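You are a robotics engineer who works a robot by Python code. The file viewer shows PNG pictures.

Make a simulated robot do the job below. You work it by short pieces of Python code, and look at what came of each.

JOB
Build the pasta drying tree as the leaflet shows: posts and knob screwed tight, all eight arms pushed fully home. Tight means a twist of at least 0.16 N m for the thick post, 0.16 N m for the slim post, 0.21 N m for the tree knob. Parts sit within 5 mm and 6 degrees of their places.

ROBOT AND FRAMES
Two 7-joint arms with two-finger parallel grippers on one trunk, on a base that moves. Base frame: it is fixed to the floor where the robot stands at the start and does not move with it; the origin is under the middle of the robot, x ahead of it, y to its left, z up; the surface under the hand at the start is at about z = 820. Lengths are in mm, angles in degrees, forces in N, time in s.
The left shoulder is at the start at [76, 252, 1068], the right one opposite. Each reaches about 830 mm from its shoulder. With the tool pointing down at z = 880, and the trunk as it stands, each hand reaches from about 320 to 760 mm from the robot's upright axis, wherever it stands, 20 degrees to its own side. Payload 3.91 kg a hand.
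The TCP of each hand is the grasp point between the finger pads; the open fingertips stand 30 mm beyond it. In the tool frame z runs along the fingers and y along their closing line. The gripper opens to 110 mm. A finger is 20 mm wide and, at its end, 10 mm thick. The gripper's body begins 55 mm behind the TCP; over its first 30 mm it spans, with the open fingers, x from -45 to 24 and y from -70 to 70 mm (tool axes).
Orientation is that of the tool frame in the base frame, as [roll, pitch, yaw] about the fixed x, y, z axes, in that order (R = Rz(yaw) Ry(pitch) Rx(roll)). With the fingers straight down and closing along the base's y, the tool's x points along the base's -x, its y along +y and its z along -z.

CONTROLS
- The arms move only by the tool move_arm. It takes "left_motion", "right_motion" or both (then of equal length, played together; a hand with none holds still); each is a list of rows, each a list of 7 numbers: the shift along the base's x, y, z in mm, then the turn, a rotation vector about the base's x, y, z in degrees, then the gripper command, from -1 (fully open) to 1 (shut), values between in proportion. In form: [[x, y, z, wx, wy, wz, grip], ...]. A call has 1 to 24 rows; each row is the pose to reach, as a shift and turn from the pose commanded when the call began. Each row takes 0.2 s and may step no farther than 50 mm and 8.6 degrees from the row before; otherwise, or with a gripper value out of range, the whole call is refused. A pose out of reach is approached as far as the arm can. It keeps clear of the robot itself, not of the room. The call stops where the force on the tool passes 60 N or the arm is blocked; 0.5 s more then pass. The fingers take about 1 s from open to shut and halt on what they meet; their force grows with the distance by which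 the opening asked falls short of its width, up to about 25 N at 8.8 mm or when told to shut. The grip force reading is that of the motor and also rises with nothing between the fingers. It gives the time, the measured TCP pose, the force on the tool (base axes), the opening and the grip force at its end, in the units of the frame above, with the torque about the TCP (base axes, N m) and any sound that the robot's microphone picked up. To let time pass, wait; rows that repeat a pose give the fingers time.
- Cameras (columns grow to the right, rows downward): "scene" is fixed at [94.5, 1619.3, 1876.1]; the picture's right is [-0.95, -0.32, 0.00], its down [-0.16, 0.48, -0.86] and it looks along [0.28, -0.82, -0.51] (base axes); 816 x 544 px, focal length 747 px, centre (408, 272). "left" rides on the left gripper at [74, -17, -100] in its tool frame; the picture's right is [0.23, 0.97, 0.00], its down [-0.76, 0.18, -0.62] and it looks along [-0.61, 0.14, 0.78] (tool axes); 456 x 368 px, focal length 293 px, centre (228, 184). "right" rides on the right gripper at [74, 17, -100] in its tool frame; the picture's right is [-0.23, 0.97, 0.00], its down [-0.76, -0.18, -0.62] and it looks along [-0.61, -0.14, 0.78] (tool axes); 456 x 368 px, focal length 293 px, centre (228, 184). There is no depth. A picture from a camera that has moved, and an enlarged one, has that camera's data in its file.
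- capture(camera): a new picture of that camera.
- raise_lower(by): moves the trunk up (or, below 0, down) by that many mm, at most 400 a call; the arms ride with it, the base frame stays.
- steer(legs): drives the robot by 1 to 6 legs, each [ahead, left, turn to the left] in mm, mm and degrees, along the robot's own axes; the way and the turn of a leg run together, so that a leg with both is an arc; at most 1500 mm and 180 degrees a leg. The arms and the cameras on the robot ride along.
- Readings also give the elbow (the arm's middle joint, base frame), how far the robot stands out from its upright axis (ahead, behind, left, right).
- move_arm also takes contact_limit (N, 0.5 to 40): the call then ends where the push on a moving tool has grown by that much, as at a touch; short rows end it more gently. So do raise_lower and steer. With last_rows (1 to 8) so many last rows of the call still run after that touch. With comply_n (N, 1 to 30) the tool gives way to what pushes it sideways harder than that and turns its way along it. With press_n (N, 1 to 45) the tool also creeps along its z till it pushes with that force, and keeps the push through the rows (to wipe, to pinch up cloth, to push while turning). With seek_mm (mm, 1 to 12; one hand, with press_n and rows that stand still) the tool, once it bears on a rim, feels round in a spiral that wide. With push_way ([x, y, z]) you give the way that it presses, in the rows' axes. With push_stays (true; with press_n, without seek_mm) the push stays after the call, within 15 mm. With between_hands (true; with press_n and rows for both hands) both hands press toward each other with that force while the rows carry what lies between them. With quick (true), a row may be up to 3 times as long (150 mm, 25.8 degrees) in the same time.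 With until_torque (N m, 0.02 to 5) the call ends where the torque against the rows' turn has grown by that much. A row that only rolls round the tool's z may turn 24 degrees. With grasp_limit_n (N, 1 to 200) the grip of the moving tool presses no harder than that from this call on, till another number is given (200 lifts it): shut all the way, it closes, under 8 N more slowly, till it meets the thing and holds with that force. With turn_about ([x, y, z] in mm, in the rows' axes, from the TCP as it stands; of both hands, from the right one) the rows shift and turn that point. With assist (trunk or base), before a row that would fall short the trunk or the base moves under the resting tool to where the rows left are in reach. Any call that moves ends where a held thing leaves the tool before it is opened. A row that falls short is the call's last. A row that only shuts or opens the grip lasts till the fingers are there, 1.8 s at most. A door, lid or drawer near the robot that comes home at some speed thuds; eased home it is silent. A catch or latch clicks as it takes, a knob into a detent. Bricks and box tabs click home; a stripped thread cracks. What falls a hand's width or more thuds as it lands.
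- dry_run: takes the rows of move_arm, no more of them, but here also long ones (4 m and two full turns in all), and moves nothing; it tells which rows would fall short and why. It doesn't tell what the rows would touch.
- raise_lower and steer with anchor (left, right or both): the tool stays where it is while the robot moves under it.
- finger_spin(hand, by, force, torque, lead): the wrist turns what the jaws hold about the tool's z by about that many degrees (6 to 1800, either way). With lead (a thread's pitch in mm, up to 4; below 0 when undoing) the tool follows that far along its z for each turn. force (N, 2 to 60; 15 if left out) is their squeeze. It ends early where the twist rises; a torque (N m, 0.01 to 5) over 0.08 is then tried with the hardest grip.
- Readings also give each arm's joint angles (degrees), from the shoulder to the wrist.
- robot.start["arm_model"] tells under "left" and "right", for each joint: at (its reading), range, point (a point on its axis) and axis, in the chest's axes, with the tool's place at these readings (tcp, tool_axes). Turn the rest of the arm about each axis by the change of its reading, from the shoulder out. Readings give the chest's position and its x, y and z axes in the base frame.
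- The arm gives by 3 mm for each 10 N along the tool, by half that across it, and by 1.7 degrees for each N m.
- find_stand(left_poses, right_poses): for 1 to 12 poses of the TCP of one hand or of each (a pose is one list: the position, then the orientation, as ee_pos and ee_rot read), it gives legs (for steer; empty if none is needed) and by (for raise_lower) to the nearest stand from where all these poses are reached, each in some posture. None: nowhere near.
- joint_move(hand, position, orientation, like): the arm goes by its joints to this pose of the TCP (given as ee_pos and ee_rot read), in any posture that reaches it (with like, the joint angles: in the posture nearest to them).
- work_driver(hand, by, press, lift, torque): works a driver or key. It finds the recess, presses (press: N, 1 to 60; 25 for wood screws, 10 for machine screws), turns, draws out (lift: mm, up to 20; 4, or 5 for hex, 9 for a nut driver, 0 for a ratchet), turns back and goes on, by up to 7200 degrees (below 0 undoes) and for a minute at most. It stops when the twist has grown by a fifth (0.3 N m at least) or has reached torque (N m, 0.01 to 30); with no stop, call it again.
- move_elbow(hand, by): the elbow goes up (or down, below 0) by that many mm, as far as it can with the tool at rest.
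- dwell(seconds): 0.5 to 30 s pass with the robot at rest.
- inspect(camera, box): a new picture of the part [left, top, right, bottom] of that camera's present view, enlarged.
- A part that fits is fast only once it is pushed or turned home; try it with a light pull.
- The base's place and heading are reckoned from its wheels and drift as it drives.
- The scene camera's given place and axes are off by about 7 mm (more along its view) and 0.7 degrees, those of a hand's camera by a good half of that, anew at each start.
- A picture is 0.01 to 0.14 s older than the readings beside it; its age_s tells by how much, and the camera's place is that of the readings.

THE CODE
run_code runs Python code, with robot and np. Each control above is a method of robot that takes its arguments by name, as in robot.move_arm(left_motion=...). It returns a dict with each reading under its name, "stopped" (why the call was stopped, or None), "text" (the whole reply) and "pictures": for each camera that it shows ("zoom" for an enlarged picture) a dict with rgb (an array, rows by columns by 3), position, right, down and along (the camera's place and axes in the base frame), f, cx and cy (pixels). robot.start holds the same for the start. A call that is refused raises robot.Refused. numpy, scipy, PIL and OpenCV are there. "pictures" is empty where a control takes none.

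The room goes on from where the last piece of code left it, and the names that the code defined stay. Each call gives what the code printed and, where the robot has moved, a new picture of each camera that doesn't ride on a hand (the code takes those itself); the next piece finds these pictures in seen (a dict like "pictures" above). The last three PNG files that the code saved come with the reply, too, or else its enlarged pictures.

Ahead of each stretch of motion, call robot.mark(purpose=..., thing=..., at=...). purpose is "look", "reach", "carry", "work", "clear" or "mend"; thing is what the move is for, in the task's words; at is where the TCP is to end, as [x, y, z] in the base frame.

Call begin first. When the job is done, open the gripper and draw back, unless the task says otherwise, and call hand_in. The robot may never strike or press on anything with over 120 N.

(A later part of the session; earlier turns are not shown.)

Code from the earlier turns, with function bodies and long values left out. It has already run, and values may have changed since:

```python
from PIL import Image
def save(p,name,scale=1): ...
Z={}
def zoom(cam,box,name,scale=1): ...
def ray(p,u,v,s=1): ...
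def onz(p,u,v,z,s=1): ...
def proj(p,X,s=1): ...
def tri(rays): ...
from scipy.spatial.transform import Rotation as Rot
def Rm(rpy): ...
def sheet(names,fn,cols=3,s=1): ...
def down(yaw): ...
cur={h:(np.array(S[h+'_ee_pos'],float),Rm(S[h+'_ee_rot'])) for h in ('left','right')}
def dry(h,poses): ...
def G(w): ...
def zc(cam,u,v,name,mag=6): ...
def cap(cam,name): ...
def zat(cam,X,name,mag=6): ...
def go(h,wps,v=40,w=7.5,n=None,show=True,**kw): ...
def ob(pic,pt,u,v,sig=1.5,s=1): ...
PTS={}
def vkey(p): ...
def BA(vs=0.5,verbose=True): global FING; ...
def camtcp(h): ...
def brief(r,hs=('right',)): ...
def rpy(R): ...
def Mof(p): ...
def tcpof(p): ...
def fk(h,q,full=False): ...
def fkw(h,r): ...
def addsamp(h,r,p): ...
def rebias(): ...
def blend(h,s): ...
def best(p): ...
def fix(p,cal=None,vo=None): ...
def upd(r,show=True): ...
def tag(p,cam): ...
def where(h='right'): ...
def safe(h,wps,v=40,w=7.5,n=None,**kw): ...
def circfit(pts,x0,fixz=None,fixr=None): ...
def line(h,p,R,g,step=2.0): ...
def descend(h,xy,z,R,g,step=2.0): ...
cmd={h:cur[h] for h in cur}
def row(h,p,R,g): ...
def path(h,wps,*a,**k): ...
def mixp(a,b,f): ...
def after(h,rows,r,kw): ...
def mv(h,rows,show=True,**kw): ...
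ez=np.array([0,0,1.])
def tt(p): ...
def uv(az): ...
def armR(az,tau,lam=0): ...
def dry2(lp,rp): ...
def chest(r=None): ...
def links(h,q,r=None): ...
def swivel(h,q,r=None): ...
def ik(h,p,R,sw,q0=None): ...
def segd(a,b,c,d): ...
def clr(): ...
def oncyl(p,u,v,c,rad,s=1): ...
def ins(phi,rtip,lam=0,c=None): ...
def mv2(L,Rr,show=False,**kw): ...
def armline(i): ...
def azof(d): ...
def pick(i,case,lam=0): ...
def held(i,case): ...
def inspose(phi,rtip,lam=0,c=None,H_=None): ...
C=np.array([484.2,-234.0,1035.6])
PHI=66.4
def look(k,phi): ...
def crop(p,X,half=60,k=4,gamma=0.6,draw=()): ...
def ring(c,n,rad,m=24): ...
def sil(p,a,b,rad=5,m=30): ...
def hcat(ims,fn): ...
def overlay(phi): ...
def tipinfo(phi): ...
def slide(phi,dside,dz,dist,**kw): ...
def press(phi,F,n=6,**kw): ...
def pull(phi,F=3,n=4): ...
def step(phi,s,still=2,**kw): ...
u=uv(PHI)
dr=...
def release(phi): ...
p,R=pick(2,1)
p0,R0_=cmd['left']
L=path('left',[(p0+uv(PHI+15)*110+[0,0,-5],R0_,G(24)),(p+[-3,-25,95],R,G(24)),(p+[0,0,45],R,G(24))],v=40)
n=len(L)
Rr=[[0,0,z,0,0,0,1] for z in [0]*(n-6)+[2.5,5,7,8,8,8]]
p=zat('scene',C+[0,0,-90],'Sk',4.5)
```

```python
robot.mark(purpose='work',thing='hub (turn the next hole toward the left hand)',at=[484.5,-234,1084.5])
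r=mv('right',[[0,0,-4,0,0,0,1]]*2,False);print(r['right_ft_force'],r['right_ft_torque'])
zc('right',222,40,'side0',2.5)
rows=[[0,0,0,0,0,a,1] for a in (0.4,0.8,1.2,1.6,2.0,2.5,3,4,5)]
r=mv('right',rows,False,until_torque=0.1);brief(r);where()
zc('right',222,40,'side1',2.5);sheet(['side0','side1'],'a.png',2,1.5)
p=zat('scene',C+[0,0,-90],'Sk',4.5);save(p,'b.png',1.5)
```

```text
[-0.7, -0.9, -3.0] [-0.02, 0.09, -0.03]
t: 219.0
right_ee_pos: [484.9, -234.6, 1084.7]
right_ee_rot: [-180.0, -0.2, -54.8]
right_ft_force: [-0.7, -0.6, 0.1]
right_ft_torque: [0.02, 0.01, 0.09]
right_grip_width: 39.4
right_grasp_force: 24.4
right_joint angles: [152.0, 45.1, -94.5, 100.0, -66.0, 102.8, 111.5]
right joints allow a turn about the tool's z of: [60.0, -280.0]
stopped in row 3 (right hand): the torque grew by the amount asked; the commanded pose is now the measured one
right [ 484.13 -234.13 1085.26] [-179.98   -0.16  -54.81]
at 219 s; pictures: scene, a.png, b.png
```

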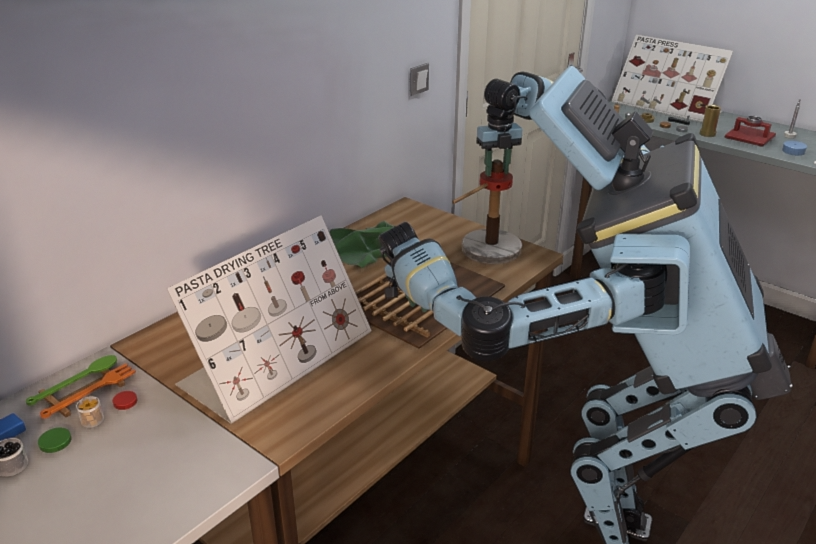

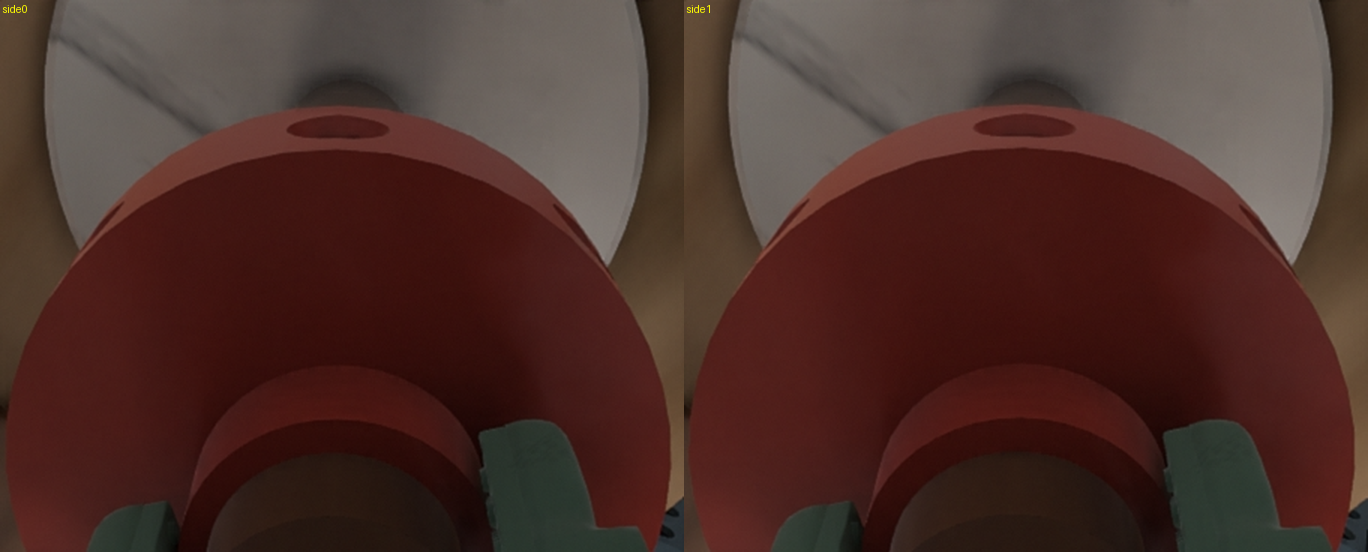

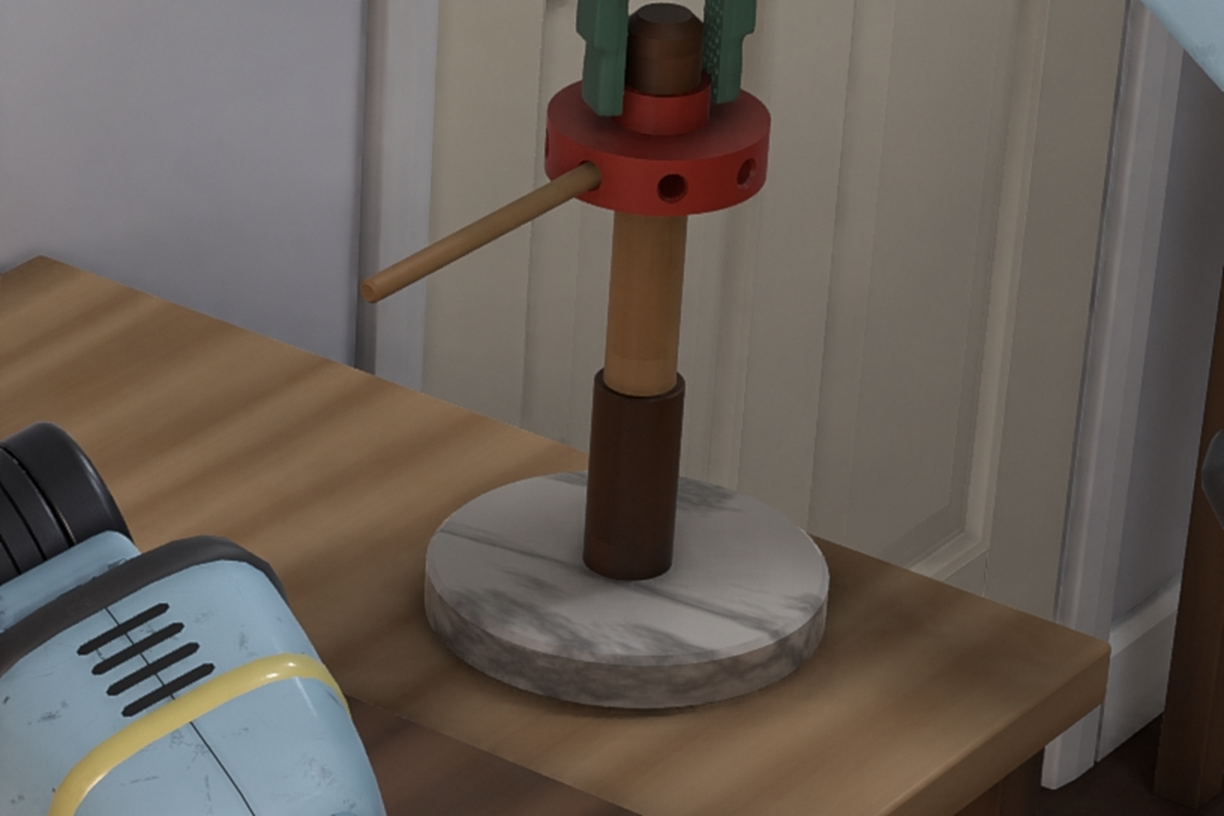

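```python
HK=np.array([484.4,-234.1,1096.5])
def short(t): return 'ok' if 'every row' in t else t[:130]
for phi,taus,lams in ((156.4,(10,20,30,40),(0,-15,-30,-45)),(21.4,(10,20),(25,35,45,55))):
  for tau in taus:
    for lam in lams:
        TAU=tau
        mid=(np.array([480,60,1060.]),armR(phi+180,tau,lam))
        lp=[mid]+[ins(phi,r_,lam) for r_ in (75,55,35,15)]
        print(phi,tau,lam,[short(dry2(lp,[(HK,down((psi-235)/2))]+[(HK,down(psi))]*4)) for psi in (-235,-55)])
TAU=20
```

```text
156.4 10 0 ["left hand would fall short: row 2, 3, 4, 5 (row 2: the arm would meet the robot's body; short by 21.0 mm and 0.0 degrees; the last", "left hand would fall short: row 2, 3, 4, 5 (row 2: the arm would meet the robot's body; short by 25.0 mm and 0.0 degrees; the last"]
156.4 10 -15 ['ok', 'ok']
156.4 10 -30 ['ok', 'ok']
156.4 10 -45 ['ok', 'ok']
156.4 20 0 ["left hand would fall short: row 2, 3, 4, 5 (row 2: the arm would meet the robot's body; short by 55.0 mm and 0.0 degrees; the last", "left hand would fall short: row 2, 3, 4, 5 (row 2: the arm would meet the robot's body; short by 58.0 mm and 0.0 degrees; the last"]
156.4 20 -15 ["left hand would fall short: row 2, 3 (row 2: the arm would meet the robot's body; short by 37.0 mm and 0.0 degrees; another postur", "left hand would fall short: row 2, 3 (row 2: the arm would meet the robot's body; short by 42.0 mm and 0.0 degrees; another postur"]
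156.4 20 -30 ["left hand would fall short: row 2 (row 2: the arm would meet the robot's body; short by 30.0 mm and 0.0 degrees; another posture o", "left hand would fall short: row 2 (row 2: the arm would meet the robot's body; short by 29.0 mm and 0.0 degrees; another posture o"]
156.4 20 -45 ["left hand would fall short: row 2 (row 2: the arm would meet the robot's body; short by 14.0 mm and 0.0 degrees; another posture o", "left hand would fall short: row 2 (row 2: the arm would meet the robot's body; short by 12.0 mm and 0.0 degrees; another posture o"]
156.4 30 0 ["left hand would fall short: row 2, 3, 4, 5 (row 2: the arm would meet the robot's body; short by 76.0 mm and 0.0 degrees; the last", "left hand would fall short: row 2, 3, 4, 5 (row 2: the arm would meet the robot's body; short by 76.0 mm and 0.0 degrees; the last"]
156.4 30 -15 ["left hand would fall short: row 2, 3, 4 (row 2: the arm would meet the robot's body; short by 67.0 mm and 0.0 degrees; another pos", "left hand would fall short: row 2, 3, 4 (row 2: the arm would meet the robot's body; short by 66.0 mm and 0.0 degrees; another pos"]
156.4 30 -30 ["left hand would fall short: row 2, 3 (row 2: the arm would meet the robot's body; short by 55.0 mm and 0.0 degrees; another postur", "left hand would fall short: row 2, 3 (row 2: the arm would meet the robot's body; short by 52.0 mm and 0.0 degrees; another postur"]
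156.4 30 -45 ["left hand would fall short: row 2, 3 (row 2: the arm would meet the robot's body; short by 38.0 mm and 0.0 degrees; another postur", "left hand would fall short: row 2, 3 (row 2: the arm would meet the robot's body; short by 35.0 mm and 0.0 degrees; another postur"]
156.4 40 0 ["left hand would fall short: row 2, 3, 4, 5 (row 2: the arm would meet the robot's body; short by 73.0 mm and 0.0 degrees; the last", "left hand would fall short: row 2, 3, 4, 5 (row 2: the arm would meet the robot's body; short by 72.0 mm and 0.0 degrees; the last"]
156.4 40 -15 ["left hand would fall short: row 2, 3, 4 (row 2: the arm would meet the robot's body; short by 66.0 mm and 0.0 degrees; another pos", "left hand would fall short: row 2, 3, 4 (row 2: the arm would meet the robot's body; short by 63.0 mm and 0.0 degrees; another pos"]
156.4 40 -30 ["left hand would fall short: row 2, 3 (row 2: the arm would meet the robot's body; short by 56.0 mm and 0.0 degrees; another postur", "left hand would fall short: row 2, 3 (row 2: the arm would meet the robot's body; short by 52.0 mm and 0.0 degrees; another postur"]
156.4 40 -45 ["left hand would fall short: row 2, 3 (row 2: the arm would meet the robot's body; short by 47.0 mm and 0.0 degrees; another postur", "left hand would fall short: row 2, 3 (row 2: the arm would meet the robot's body; short by 42.0 mm and 0.0 degrees; another postur"]
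21.4 10 25 ["left hand would fall short: row 2, 3, 4, 5 (row 2: the arm would meet the robot's body; short by 58.0 mm and 0.0 degrees; no clear", "left hand would fall short: row 2, 3, 4, 5 (row 2: the arm would meet the robot's body; short by 58.0 mm and 0.0 degrees; no clear"]
21.4 10 35 ["left hand would fall short: row 2, 3, 4 (row 2: the arm would meet the robot's body; short by 26.0 mm and 0.0 degrees; another pos", "left hand would fall short: row 2, 3, 4 (row 2: the arm would meet the robot's body; short by 26.0 mm and 0.0 degrees; another pos"]
21.4 10 45 ['ok', 'ok']
21.4 10 55 ['ok', 'ok']
21.4 20 25 ["left hand would fall short: row 2, 3, 4, 5 (row 2: the arm would meet the robot's body; short by 78.0 mm and 0.0 degrees; no clear", "left hand would fall short: row 2, 3, 4, 5 (row 2: the arm would meet the robot's body; short by 79.0 mm and 0.0 degrees; no clear"]
21.4 20 35 ['left hand would fall short: row 2, 3, 4, 5 (row 2: the arm is stretched; short by 49.0 mm and 0.0 degrees; no clear posture reache', "left hand would fall short: row 2, 3, 4, 5 (row 2: the arm would meet the robot's body; short by 50.0 mm and 0.0 degrees; no clear"]
21.4 20 45 ['left hand would fall short: row 2, 3 (row 2: the arm is stretched; short by 23.0 mm and 0.0 degrees; another posture of the arm re', "left hand would fall short: row 2, 3 (row 2: the arm would meet the robot's body; short by 22.0 mm and 0.0 degrees; another postur"]
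21.4 20 55 ['ok', 'ok']
at 219 s; pictures: scene
```

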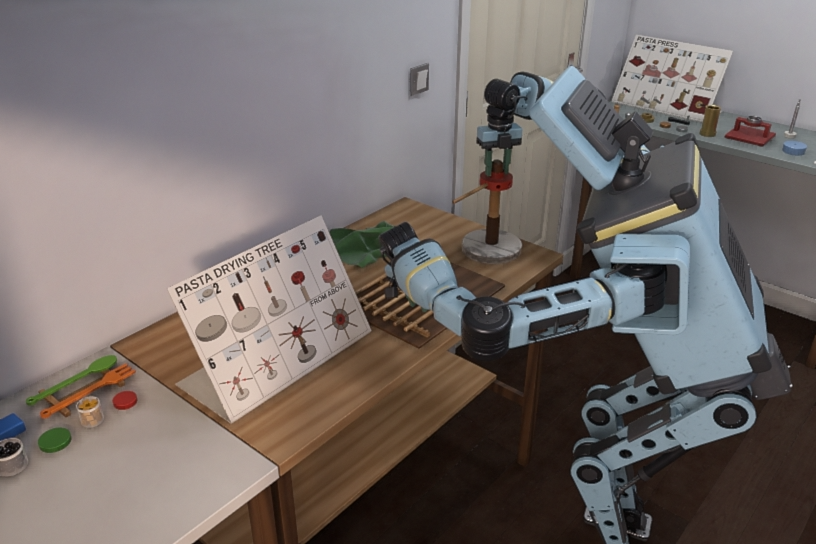

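```python
TAU=10
p,R=pick(2,1)
robot.mark(purpose='reach',thing='second arm, and tree knob to steady it',at=[float(x) for x in p])
L=path('left',[(p+[0,0,20],R,G(22)),(p,R,G(22))],v=20,w=5);L+=[L[-1],L[-1][:6]+[1]]
a=[float(x) for x in row('right',HK,down(-235),G(50))]
Rr=[[0,0,0,0,0,0,G(50)]]*2+[[x*.5 for x in a[:6]]+[G(50)]]+[a]*(len(L)-3)
r=mv2(L,Rr)
H=held(2,1);H['tip'][1]=0;H['ax'][1]=0
zc('left',250,55,'tail0');cap('left','L6');sheet(['L6','tail0'],'a.png',2,1.5)
PHI=156.4;LAM=-30
p1,R1=inspose(PHI,57,LAM);p0,R0_=cmd['left']
wps=[(p0+[0,0,30],R0_,1),([450,90,1010],mixp((p0,R0_),(p1,R1),0.5)[1],1),(p1+uv(PHI)*8+uv(PHI-90)*45+[0,0,8],mixp((p0,R0_),(p1,R1),0.95)[1],1),(p1,R1,1)]
L=path('left',wps,v=38,w=8)
def roll(n,deg,g):
    w=np.ones(n);w[0]=w[-1]=.5;return [[0,0,0,0,0,float(a),g] for a in np.cumsum(w)/w.sum()*deg]
Rr=roll(len(L),179,G(46))
def poses(h,rows):
    p0,R0_=cmd[h];return [(p0+np.array(x[:3]),Rot.from_rotvec(np.radians(x[3:6])).as_matrix()@R0_) for x in rows]
BODY=np.array([[x,y,z] for x in (-24,24) for y in (-70,-35,0,35,70) for z in (-55,-85)]+[[-45,y,z] for y in (-20,20) for z in (-70,-105)]+[[x,y,z] for x in (-11,11) for y in (-22,22) for z in (30,0,-30)]+[[74+x,-17+y,-100+z] for x in (-20,22) for y in (-20,20) for z in (-22,20)],float)
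def check(rows,azs,hold=True):
    out=[]
    for t,R in poses('left',rows):
        tip=t+R@H['tip'];tail=tip-R@H['ax']*160;B=t+BODY@R.T
        da=min([segd(tip,tail,C+uv(a)*45,C+uv(a)*181) for a in azs])-10 if hold else 99
        db=min([np.linalg.norm(B[:,None]-(C+uv(a)*np.linspace(45,181,20)[:,None])[None],axis=2).min() for a in azs])-5
        dh=segd(tip,tail,C-[0,0,12],C+[0,0,12])-45 if hold else 99
        T_=np.array([tt(b) for b in np.r_[B,[tip,tail] if hold else B[:1]]]);dl=np.maximum(475-T_[:,1],(526+(T_[:,2]-824)*.575-T_[:,0])*.867).min()
        out.append([da,db,dh,dl])
    print('least gaps: arm-arms, hand-arms, arm-hub, leaflet',np.min(out,0).round(),np.argmin(out,0),len(rows))
check(L,[66.4]);print(robot.dry_run(left_motion=L,right_motion=Rr)['text'])
```

```text
t: 220.7
left_ee_pos: [560.3, 205.6, 863.2]
left_ee_rot: [179.9, 10.1, 69.2]
left_ft_force: [-0.4, -0.3, 0.9]
left_mean force: [-0.11, 0.2, -0.05]
left_ft_torque: [-0.01, 0.01, -0.03]
left_grip_width: 8.7
left_grasp_force: 25.2
left_joint angles: [110.9, 40.3, -76.8, 89.8, 90.5, -91.2, -62.2]
right_ee_pos: [486.2, -232.9, 1096.2]
right_ee_rot: [180.0, -0.1, -55.3]
right_ft_force: [0.4, 0.6, -0.5]
right_mean force: [-0.01, -0.04, -0.07]
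right_ft_torque: [-0.01, 0.0, -0.03]
right_grip_width: 50.4
right_grasp_force: 0.1
right_joint angles: [152.7, 44.4, -94.0, 98.5, -65.4, 103.9, 111.6]
left joints allow a turn about the tool's z of: [110.0, -230.0]
right joints allow a turn about the tool's z of: [60.0, -280.0]
left [559.32 205.26 863.23] [179.89  10.06  69.17]
right [ 485.18 -233.4  1096.17] [-180.     -0.09  -55.28]
held {'tip': array([-102.84,   -1.79,   38.58]), 'ax': array([-0.98,  0.  ,  0.17])}
least gaps: arm-arms, hand-arms, arm-hub, leaflet [ 56. 134.  12.  60.] [11 10 14  0] 15
every row is in reach
at 221 s; pictures: scene, a.png
```

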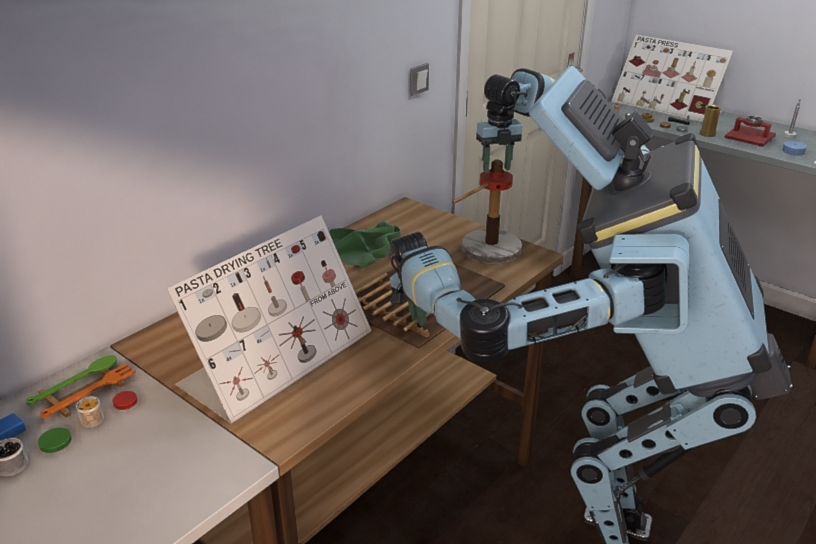

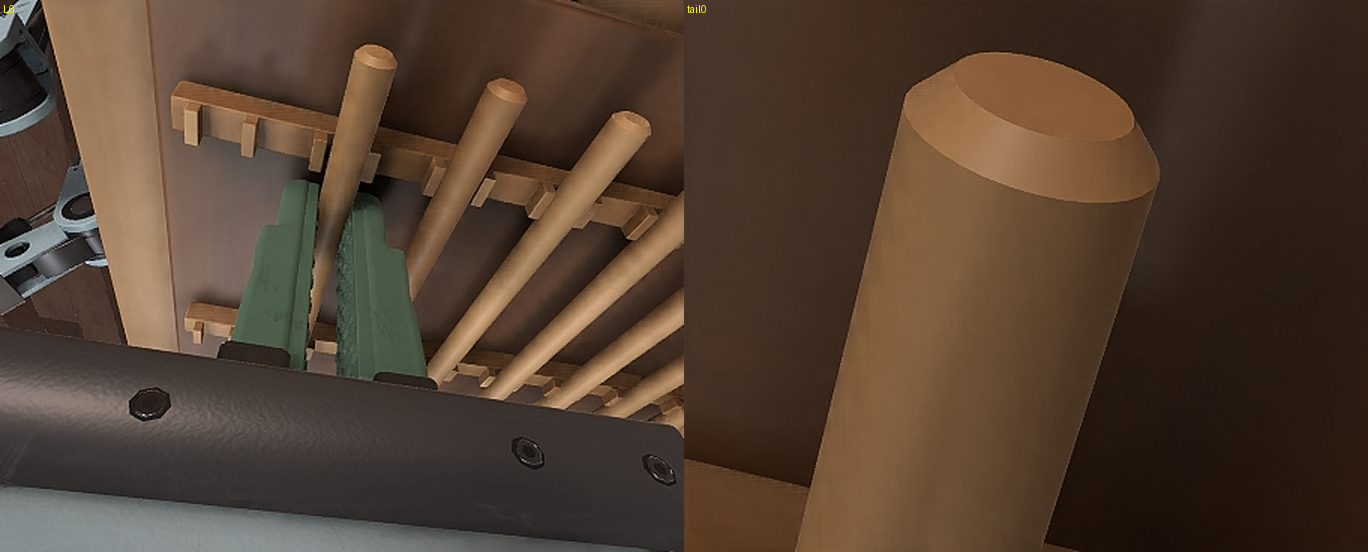

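```python
robot.mark(purpose='carry',thing='second arm',at=[float(x) for x in p1])
r=mv2(L,Rr)
def aim(phi,k=''):
    tipinfo(phi);u=uv(phi);t,R=cur['left'];rt=(t+R@H['tip']-C)@u
    p=zat('scene',C+u*90,'Sk');zc('left',250,55,'tail');cap('left','Lk');cap('right','Rk')
    dr=[(ring(C+u*44.6,u,6.2),(0,255,255)),(ring(C+u*(rt+1.5),u,5),(0,255,0)),(ring(C+u*(rt+160),u,3.5),(0,255,0)),(sil(p,C+u*(rt+1.5),C+u*(rt+158.5)),(0,255,0))]
    hcat([crop(p,C+u*52,45,7,draw=dr),crop(p,C+u*(rt+155),45,7,draw=dr)],'b.png')
    q=zat('right',C+u*75,'Rz',2.2)
    hcat([crop(q,C+u*75,200,1.7,0.8,[(sil(q,C+u*(rt+1.5),C+u*(rt+158.5)),(0,255,0)),(ring(C+[0,0,12],ez,44.6,60),(0,255,255))]),Image.fromarray(p['rgb'])],'c.png')
    sheet(['Lk','Rk','tail0','tail'],'a.png',4,0.8)
    for nm,pp in (('scene',p),('right',q)):
        f=fix(pp);X=C+u*(rt if nm=='scene' else 85);kk=7 if nm=='scene' else 1.7;print(nm,'px per mm r,side,z',[(proj(f,X+e)-proj(f,X))*kk for e in (u,uv(phi+90),ez)])
aim(PHI)
```

```text
t: 224.3
left_ee_pos: [336.5, -154.5, 1052.9]
left_ee_rot: [-149.6, 8.9, 161.3]
left_ft_force: [-0.7, 0.4, -0.8]
left_ft_torque: [0.01, 0.0, 0.02]
left_grip_width: 8.7
left_grasp_force: 25.6
left_joint angles: [135.2, 2.8, -76.1, 105.8, 100.3, -69.1, 85.7]
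right_ee_pos: [485.9, -233.0, 1096.6]
right_ee_rot: [179.9, 0.2, 123.7]
right_ft_force: [0.8, -0.3, 0.5]
right_ft_torque: [0.01, -0.05, 0.02]
right_grip_width: 46.3
right_grasp_force: 0.0
right_joint angles: [146.3, 44.5, -85.3, 98.6, -68.7, 108.3, -65.4]
left joints allow a turn about the tool's z of: [250.0, -90.0]
right joints allow a turn about the tool's z of: [240.0, -110.0]
left [ 336.22 -156.29 1053.22] [-149.62    8.84  161.29]
right [ 486.08 -233.22 1096.52] [179.86   0.13 123.69]
tip r,side,dz [58.71 -1.61  0.52]
scene px per mm r,side,z [array([12.72,  4.41]), array([ 9.18, -4.76]), array([  1.14, -14.27])]
right px per mm r,side,z [array([-7.73, -6.8 ]), array([-3.87,  6.99]), array([-3.19,  0.95])]
at 224 s; pictures: scene, b.png, c.png, a.png
```

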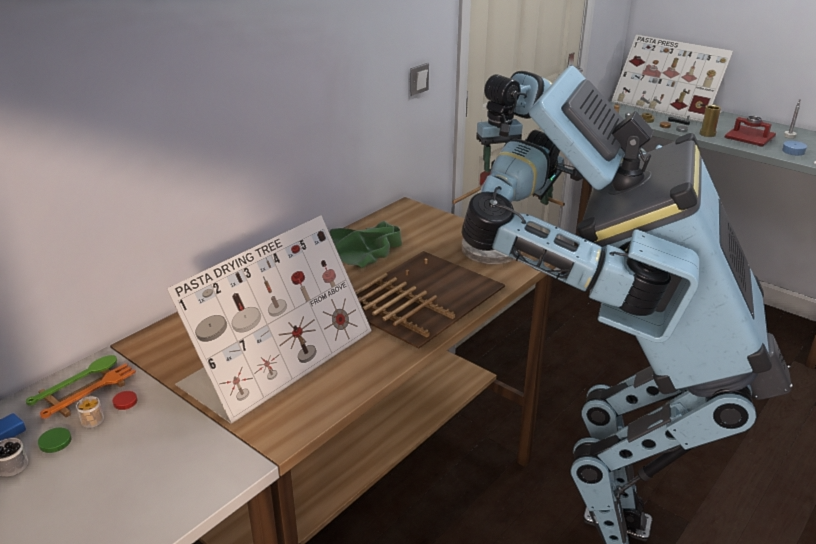

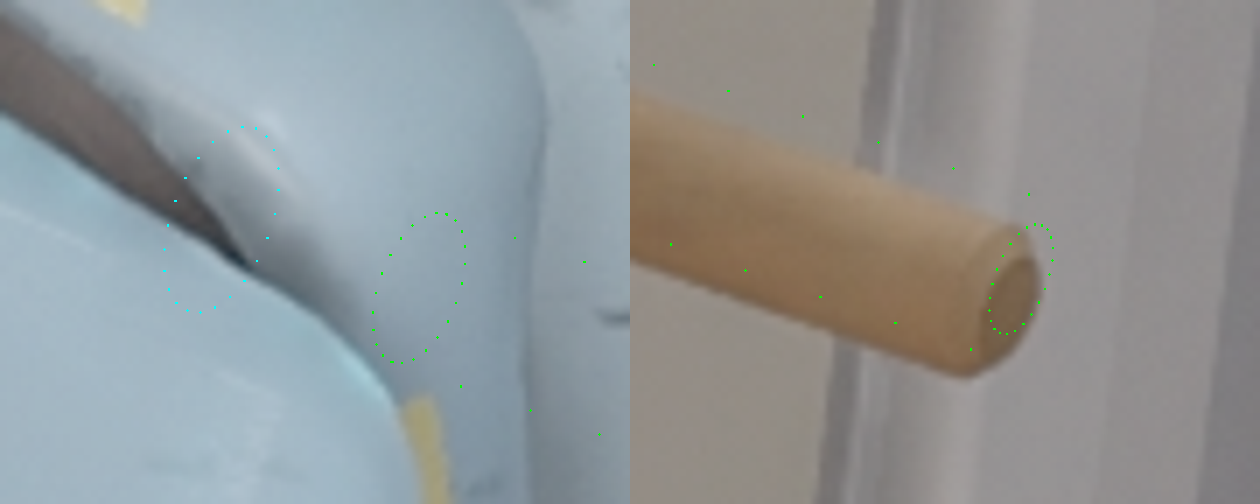

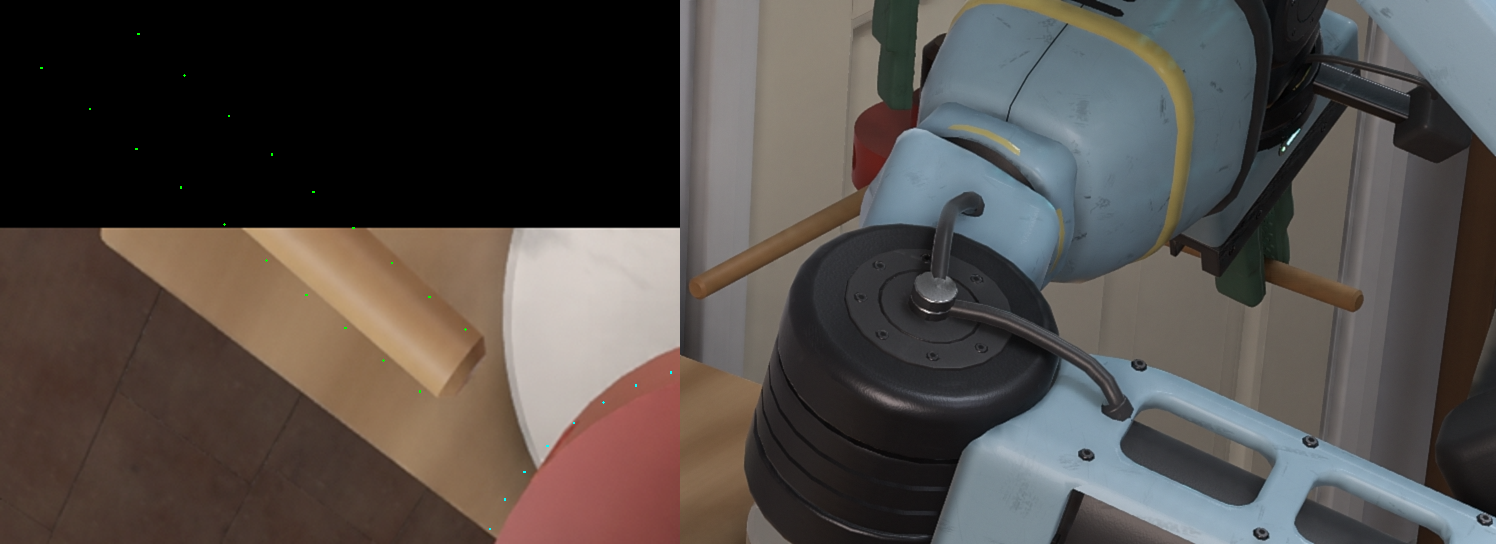

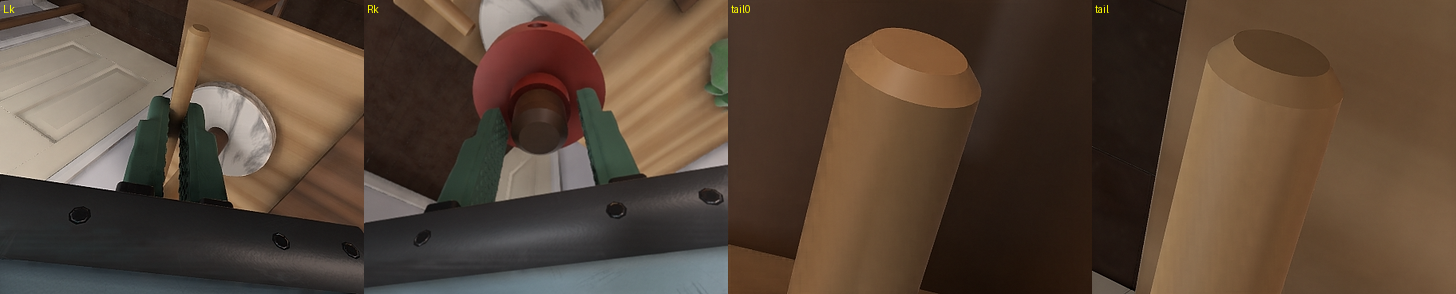

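```python
zc('right',222,150,'Rknob',3.5);zc('right',222,45,'Rside',2.5);sheet(['Rknob','Rside'],'a.png',2,1.5)
```

```text
at 224 s; pictures: a.png
```

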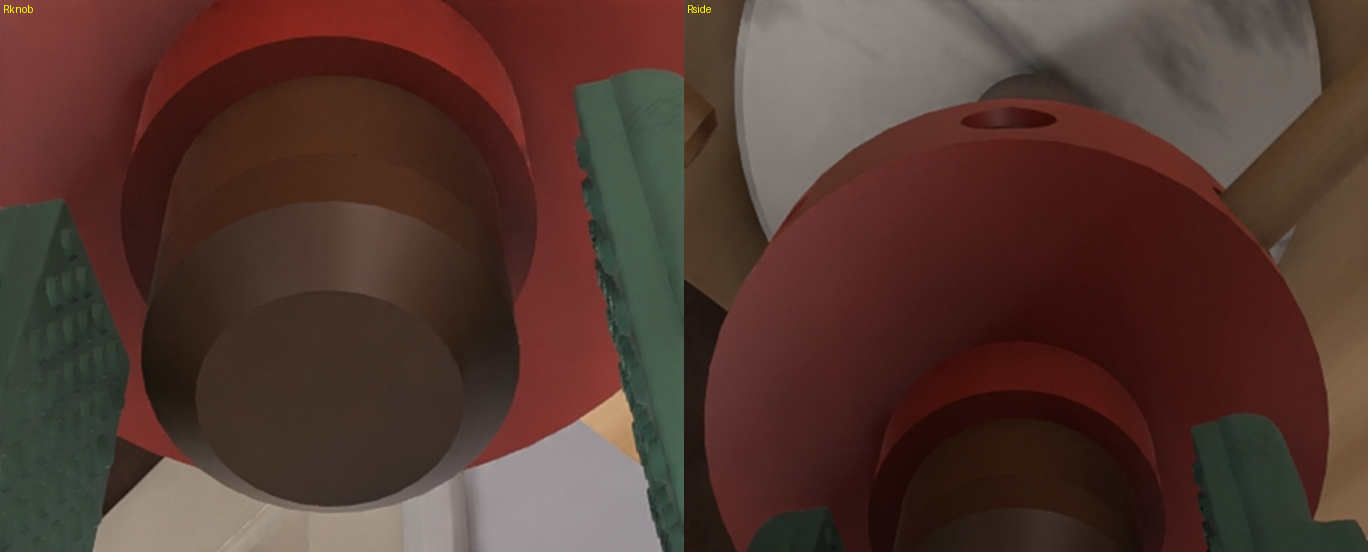

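```python
b=circfit([('Rknob',*q,1.5) for q in ((195,398),(464,398),(330,291),(330,505))],[486,-234,1092,11],fixr=11.0);t,R=cur['right'];k=R.T@(b[0][:3]-t);print(b,k)
d=R@np.array([k[0],k[1]-0.3,0]);print(d)
hc=circfit([('Rside',q[0]-684,q[1],1.5) for q in ((1015,139),(705,420),(1330,420),(770,245),(1278,262))],[486,-234,1048,45],fixr=45.0);print(hc,[oncyl(fix(Z['Rside']),q[0]-684,q[1],hc[0],45,1.5) for q in ((961,119),(1057,119))])
c=uv(PHI+90)*1.2+ez*0.9
robot.mark(purpose='work',thing='second arm',at=[float(x) for x in inspose(PHI,21,LAM)[0]])
L=[[*map(float,c-uv(PHI)*s),0,0,0,1] for s in (3,7,10)];Rr=[[float(d[0]),float(d[1]),-0.7,0,0,0,g] for g in (G(42),G(38),1)]
r=mv2(L,Rr);o=tipinfo(PHI)
rows=[[*map(float,-uv(PHI)*s),0,0,0,1] for s in np.arange(2,o[0]-21+4.1,2.0)]
r=mv('left',rows,False,contact_limit=2.5);brief(r,('left','right'));tipinfo(PHI)
```

```text
(array([ 486.37, -234.37, 1092.27,   11.  ]), array([ 0.07,  0.07, -0.07, -0.06])) [-1.11 -0.4   4.26]
[ 0.03 -1.31  0.  ]
(array([ 485.97, -234.17, 1049.07,   45.  ]), array([-0.25,  0.02, -0.19,  0.08,  0.35])) [(array([ 463.81, -195.01, 1036.23]), np.float64(119.50432380969758)), (array([ 475.39, -190.43, 1037.54]), np.float64(103.59187183159338))]
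t: 225.3
left_ee_pos: [345.8, -162.6, 1053.8]
left_ee_rot: [-149.6, 8.8, 161.3]
left_ft_force: [0.3, -0.3, 0.0]
left_ft_torque: [0.0, 0.01, -0.02]
left_grip_width: 8.7
left_grasp_force: 25.2
left_joint angles: [134.9, 2.0, -76.2, 103.2, 100.5, -69.6, 83.7]
right_ee_pos: [485.3, -235.8, 1094.3]
right_ee_rot: [179.9, 0.2, 123.8]
right_ft_force: [0.7, 0.7, 0.9]
right_ft_torque: [-0.02, 0.0, -0.02]
right_grip_width: 31.1
right_grasp_force: 25.1
right_joint angles: [146.2, 44.7, -85.3, 98.8, -68.8, 108.3, -65.6]
left joints allow a turn about the tool's z of: [250.0, -90.0]
right joints allow a turn about the tool's z of: [240.0, -100.0]
left [ 346.09 -162.83 1053.55] [-149.67    8.8   161.3 ]
right [ 485.7  -235.14 1095.07] [179.89   0.13 123.83]
tip r,side,dz [47.06  0.36  0.76]
t: 228.8
left_ee_pos: [370.8, -171.5, 1054.6]
left_ee_rot: [-149.6, 8.9, 161.3]
left_ft_force: [-0.4, 0.6, 0.3]
left_ft_torque: [-0.02, 0.03, -0.03]
left_grip_width: 8.7
left_grasp_force: 25.5
left_joint angles: [133.9, 0.5, -76.2, 97.4, 100.8, -70.5, 79.0]
right_ee_pos: [485.4, -235.7, 1094.3]
right_ee_rot: [179.9, 0.2, 123.8]
right_ft_force: [0.9, 0.7, -0.6]
right_ft_torque: [-0.04, -0.01, 0.02]
right_grip_width: 31.1
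right_grasp_force: 25.3
right_joint angles: [146.2, 44.7, -85.3, 98.7, -68.9, 108.4, -65.6]
left joints allow a turn about the tool's z of: [250.0, -110.0]
stopped in row 15 (left hand): the force on the tool changed by as much as was asked; the commanded pose now lies on the row's line, as far along as the tool got
tip r,side,dz [20.54 -0.62  1.99]
at 229 s; pictures: scene
```

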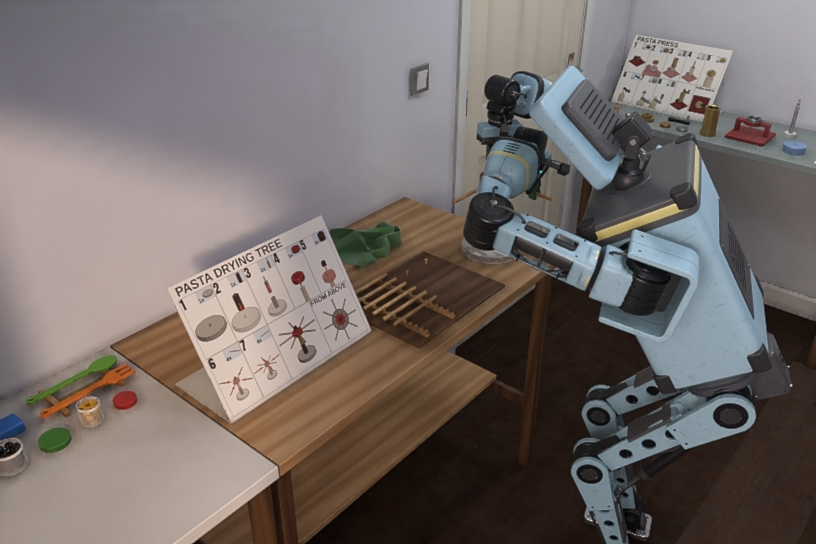

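```python
F=step(PHI,-6,3)
zc('left',250,55,'tailp')
F=step(PHI,7.6,3)
zc('left',250,55,'tail');sheet(['tail0','tailp','tail'],'a.png')
```

```text
tip r,side,dz [19.47  1.31  0.8 ]
  F axial,side,z 11.9 -1.2 0.49 right -6.0 None []
tip r,side,dz [21.07  0.94  0.78]
  F axial,side,z -0.4 -0.0 0.02 right 0.0 None []
at 231 s; pictures: scene, a.png
```

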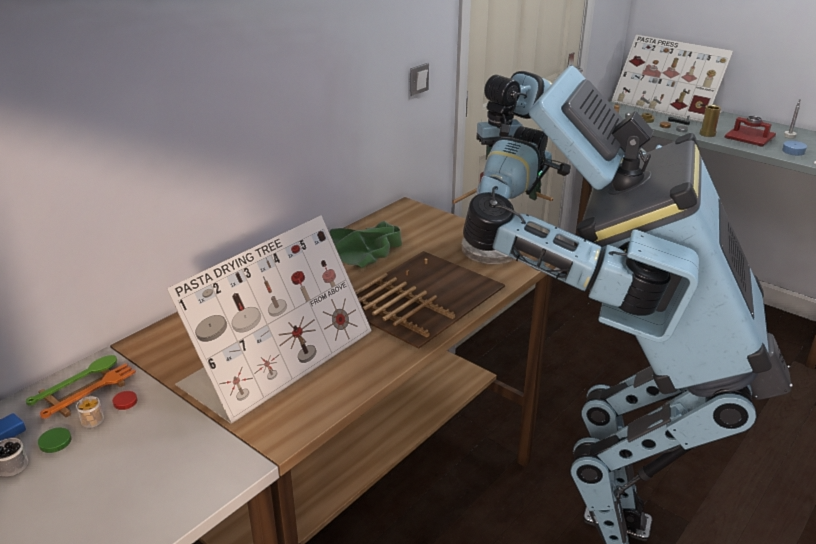

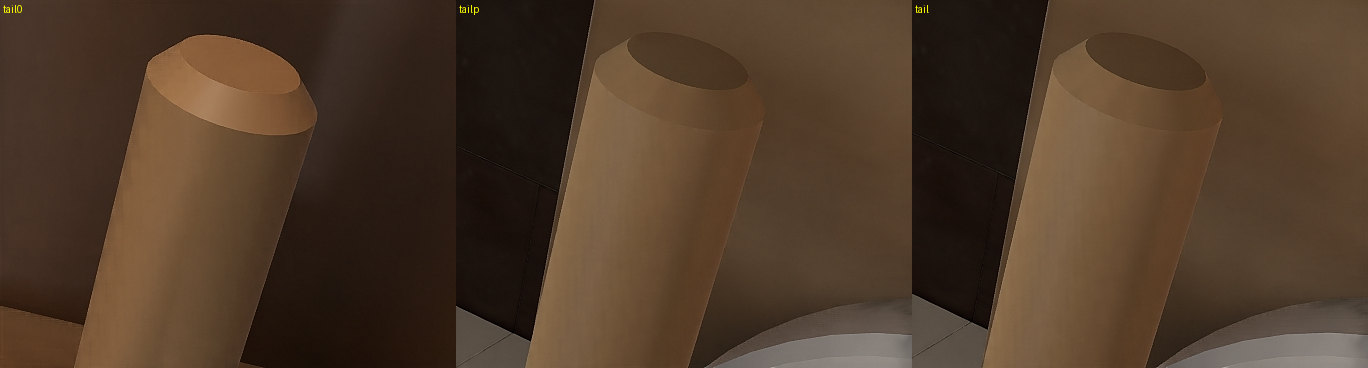

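```python
def release_rows(phi,pre=0):
    t,R=cur['left'];b=-uv(phi)*pre;up=-R[:,2]
    rows=[[*map(float,b),0,0,0,1]]*(2 if pre else 0)
    return rows+[[*map(float,b),0,0,0,G(26)],[*map(float,b+up*16),0,0,0,G(26)],[*map(float,b+up*38+ez*6),0,0,0,G(26)]]
r=mv('left',[[*map(float,-uv(PHI)*4),0,0,0,1]]*2,False);tipinfo(PHI);print(np.array(r['left_ft_force'])@uv(PHI))
robot.mark(purpose='clear',thing='second arm',at=[float(x) for x in cur['left'][0]-cur['left'][1][:,2]*40])
rows=release_rows(PHI);print(robot.dry_run(left_motion=rows)['text']);r=mv('left',rows,False);cmd['left']=cur['left'];where('left')
zc('right',222,150,'grip0',3);RH=cur['right']
p,R=pick(3,1);p0,R0_=cmd['left']
robot.mark(purpose='reach',thing='third arm (right hand lifts the tree to turn it)',at=[float(x) for x in p])
L=path('left',[([430,-20,1085],mixp((p0,R0_),(p,R),0.4)[1],G(24)),(p+[-15,-15,90],mixp((p0,R0_),(p,R),0.92)[1],G(24)),(p+[0,0,45],R,G(22))],v=40,w=8)
check(L,[66.4,156.4],False)
n=len(L);Rr=[[0,0,z,0,0,0,1] for z in [0]*(n-5)+[2.5,5,6.5,7.5,8]]
r=mv2(L,Rr)
zc('right',222,150,'grip1',3);sheet(['grip0','grip1'],'a.png',2,1.3)
p=zat('scene',C+[0,0,-90],'Sk',4.5);save(p,'b.png',1.5)
```

```text
tip r,side,dz [20.24  1.12  0.92]
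3.8531635094800247
every row is in reach
left [ 374.32 -154.98 1093.71] [-149.69    8.72  161.26]
least gaps: arm-arms, hand-arms, arm-hub, leaflet [99. 37. 99. 52.] [ 0  0  0 13] 14
t: 236.1
left_ee_pos: [588.7, 195.6, 907.0]
left_ee_rot: [-179.7, 9.9, 69.5]
left_ft_force: [0.2, 0.7, 0.7]
left_ft_torque: [-0.01, 0.02, 0.03]
left_grip_width: 22.7
left_grasp_force: 0.0
left_joint angles: [113.7, 34.6, -72.8, 81.0, 90.6, -97.3, -64.4]
right_ee_pos: [485.6, -236.5, 1097.1]
right_ee_rot: [179.9, 0.1, 123.9]
right_ft_force: [0.3, 0.1, -14.1]
right_ft_torque: [-0.04, 0.0, 0.03]
right_grip_width: 30.5
right_grasp_force: 25.4
right_joint angles: [146.2, 44.5, -85.1, 98.4, -68.8, 108.6, -65.8]
left joints allow a turn about the tool's z of: [100.0, -230.0]
right joints allow a turn about the tool's z of: [240.0, -100.0]
left [588.54 195.79 906.9 ] [-179.72    9.92   69.56]
right [ 486.16 -235.26 1097.92] [179.86   0.1  123.92]
at 236 s; pictures: scene, a.png, b.png
```

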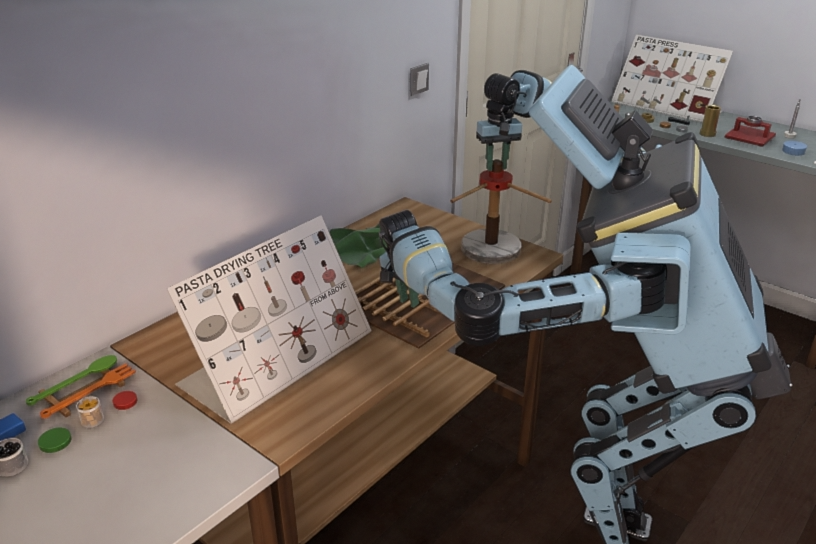

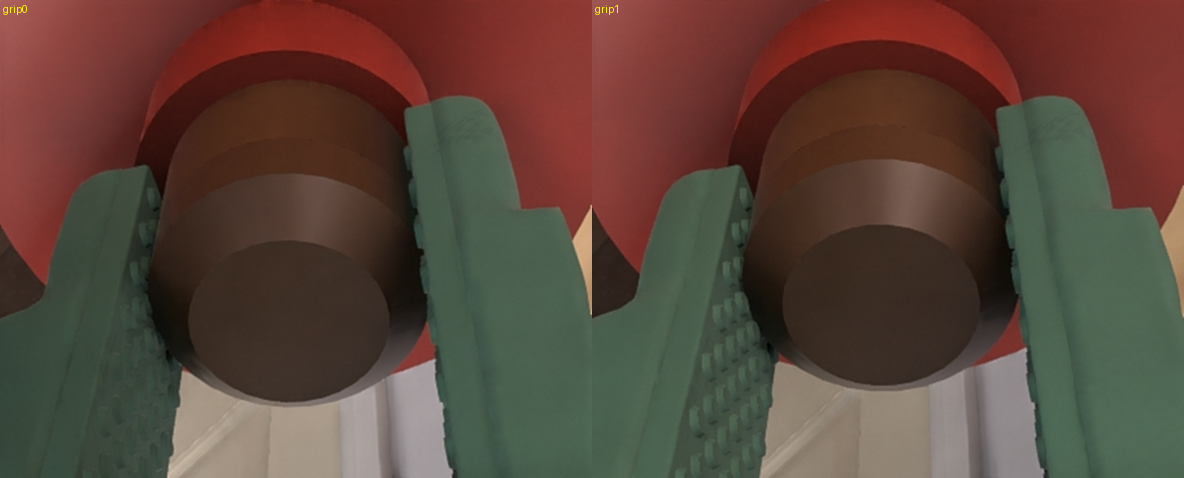

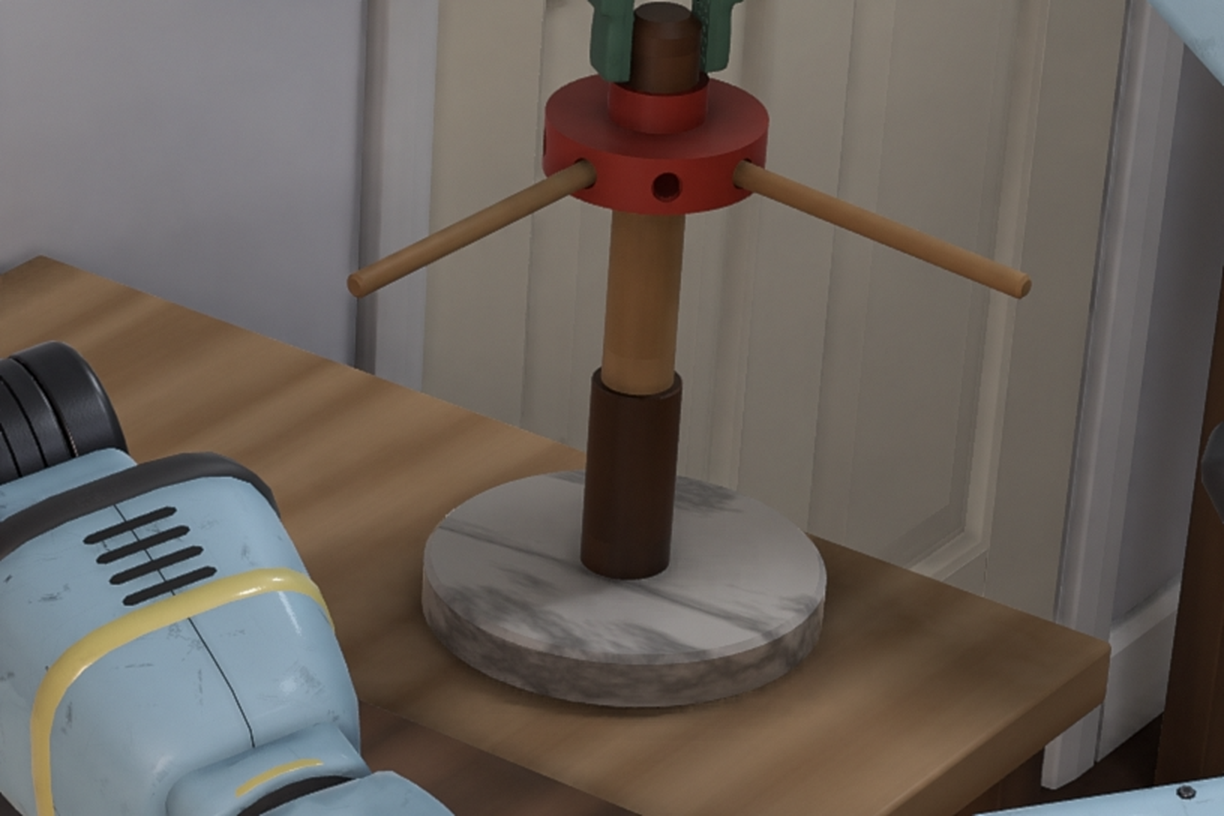

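```python
robot.mark(purpose='work',thing='tree (turn it by the knob, in the tightening direction)',at=[float(x) for x in cur['right'][0]])
Z['SkA']=Z['Sk']
rows=[[0,0,0,0,0,-a,1] for a in (1,3,6,10,15,20,24,26)]
r=mv('right',rows,False,until_torque=0.27);brief(r);where()
zc('right',222,150,'grip2',3);sheet(['grip1','grip2'],'a.png',2,1.3)
p=zat('scene',C+[0,0,-90],'Sk',4.5);save(p,'b.png',1.5)
```

```text
t: 238.8
right_ee_pos: [485.5, -234.2, 1102.4]
right_ee_rot: [179.9, 0.2, 98.6]
right_ft_force: [-0.3, -0.4, -2.8]
right_ft_torque: [-0.04, 0.04, 0.34]
right_grip_width: 30.7
right_grasp_force: 24.9
right_joint angles: [147.7, 44.4, -86.7, 98.1, -68.0, 108.1, -40.7]
right joints allow a turn about the tool's z of: [220.0, -130.0]
right [ 485.73 -234.75 1101.92] [179.85   0.18  98.5 ]
at 239 s; pictures: scene, a.png, b.png
```

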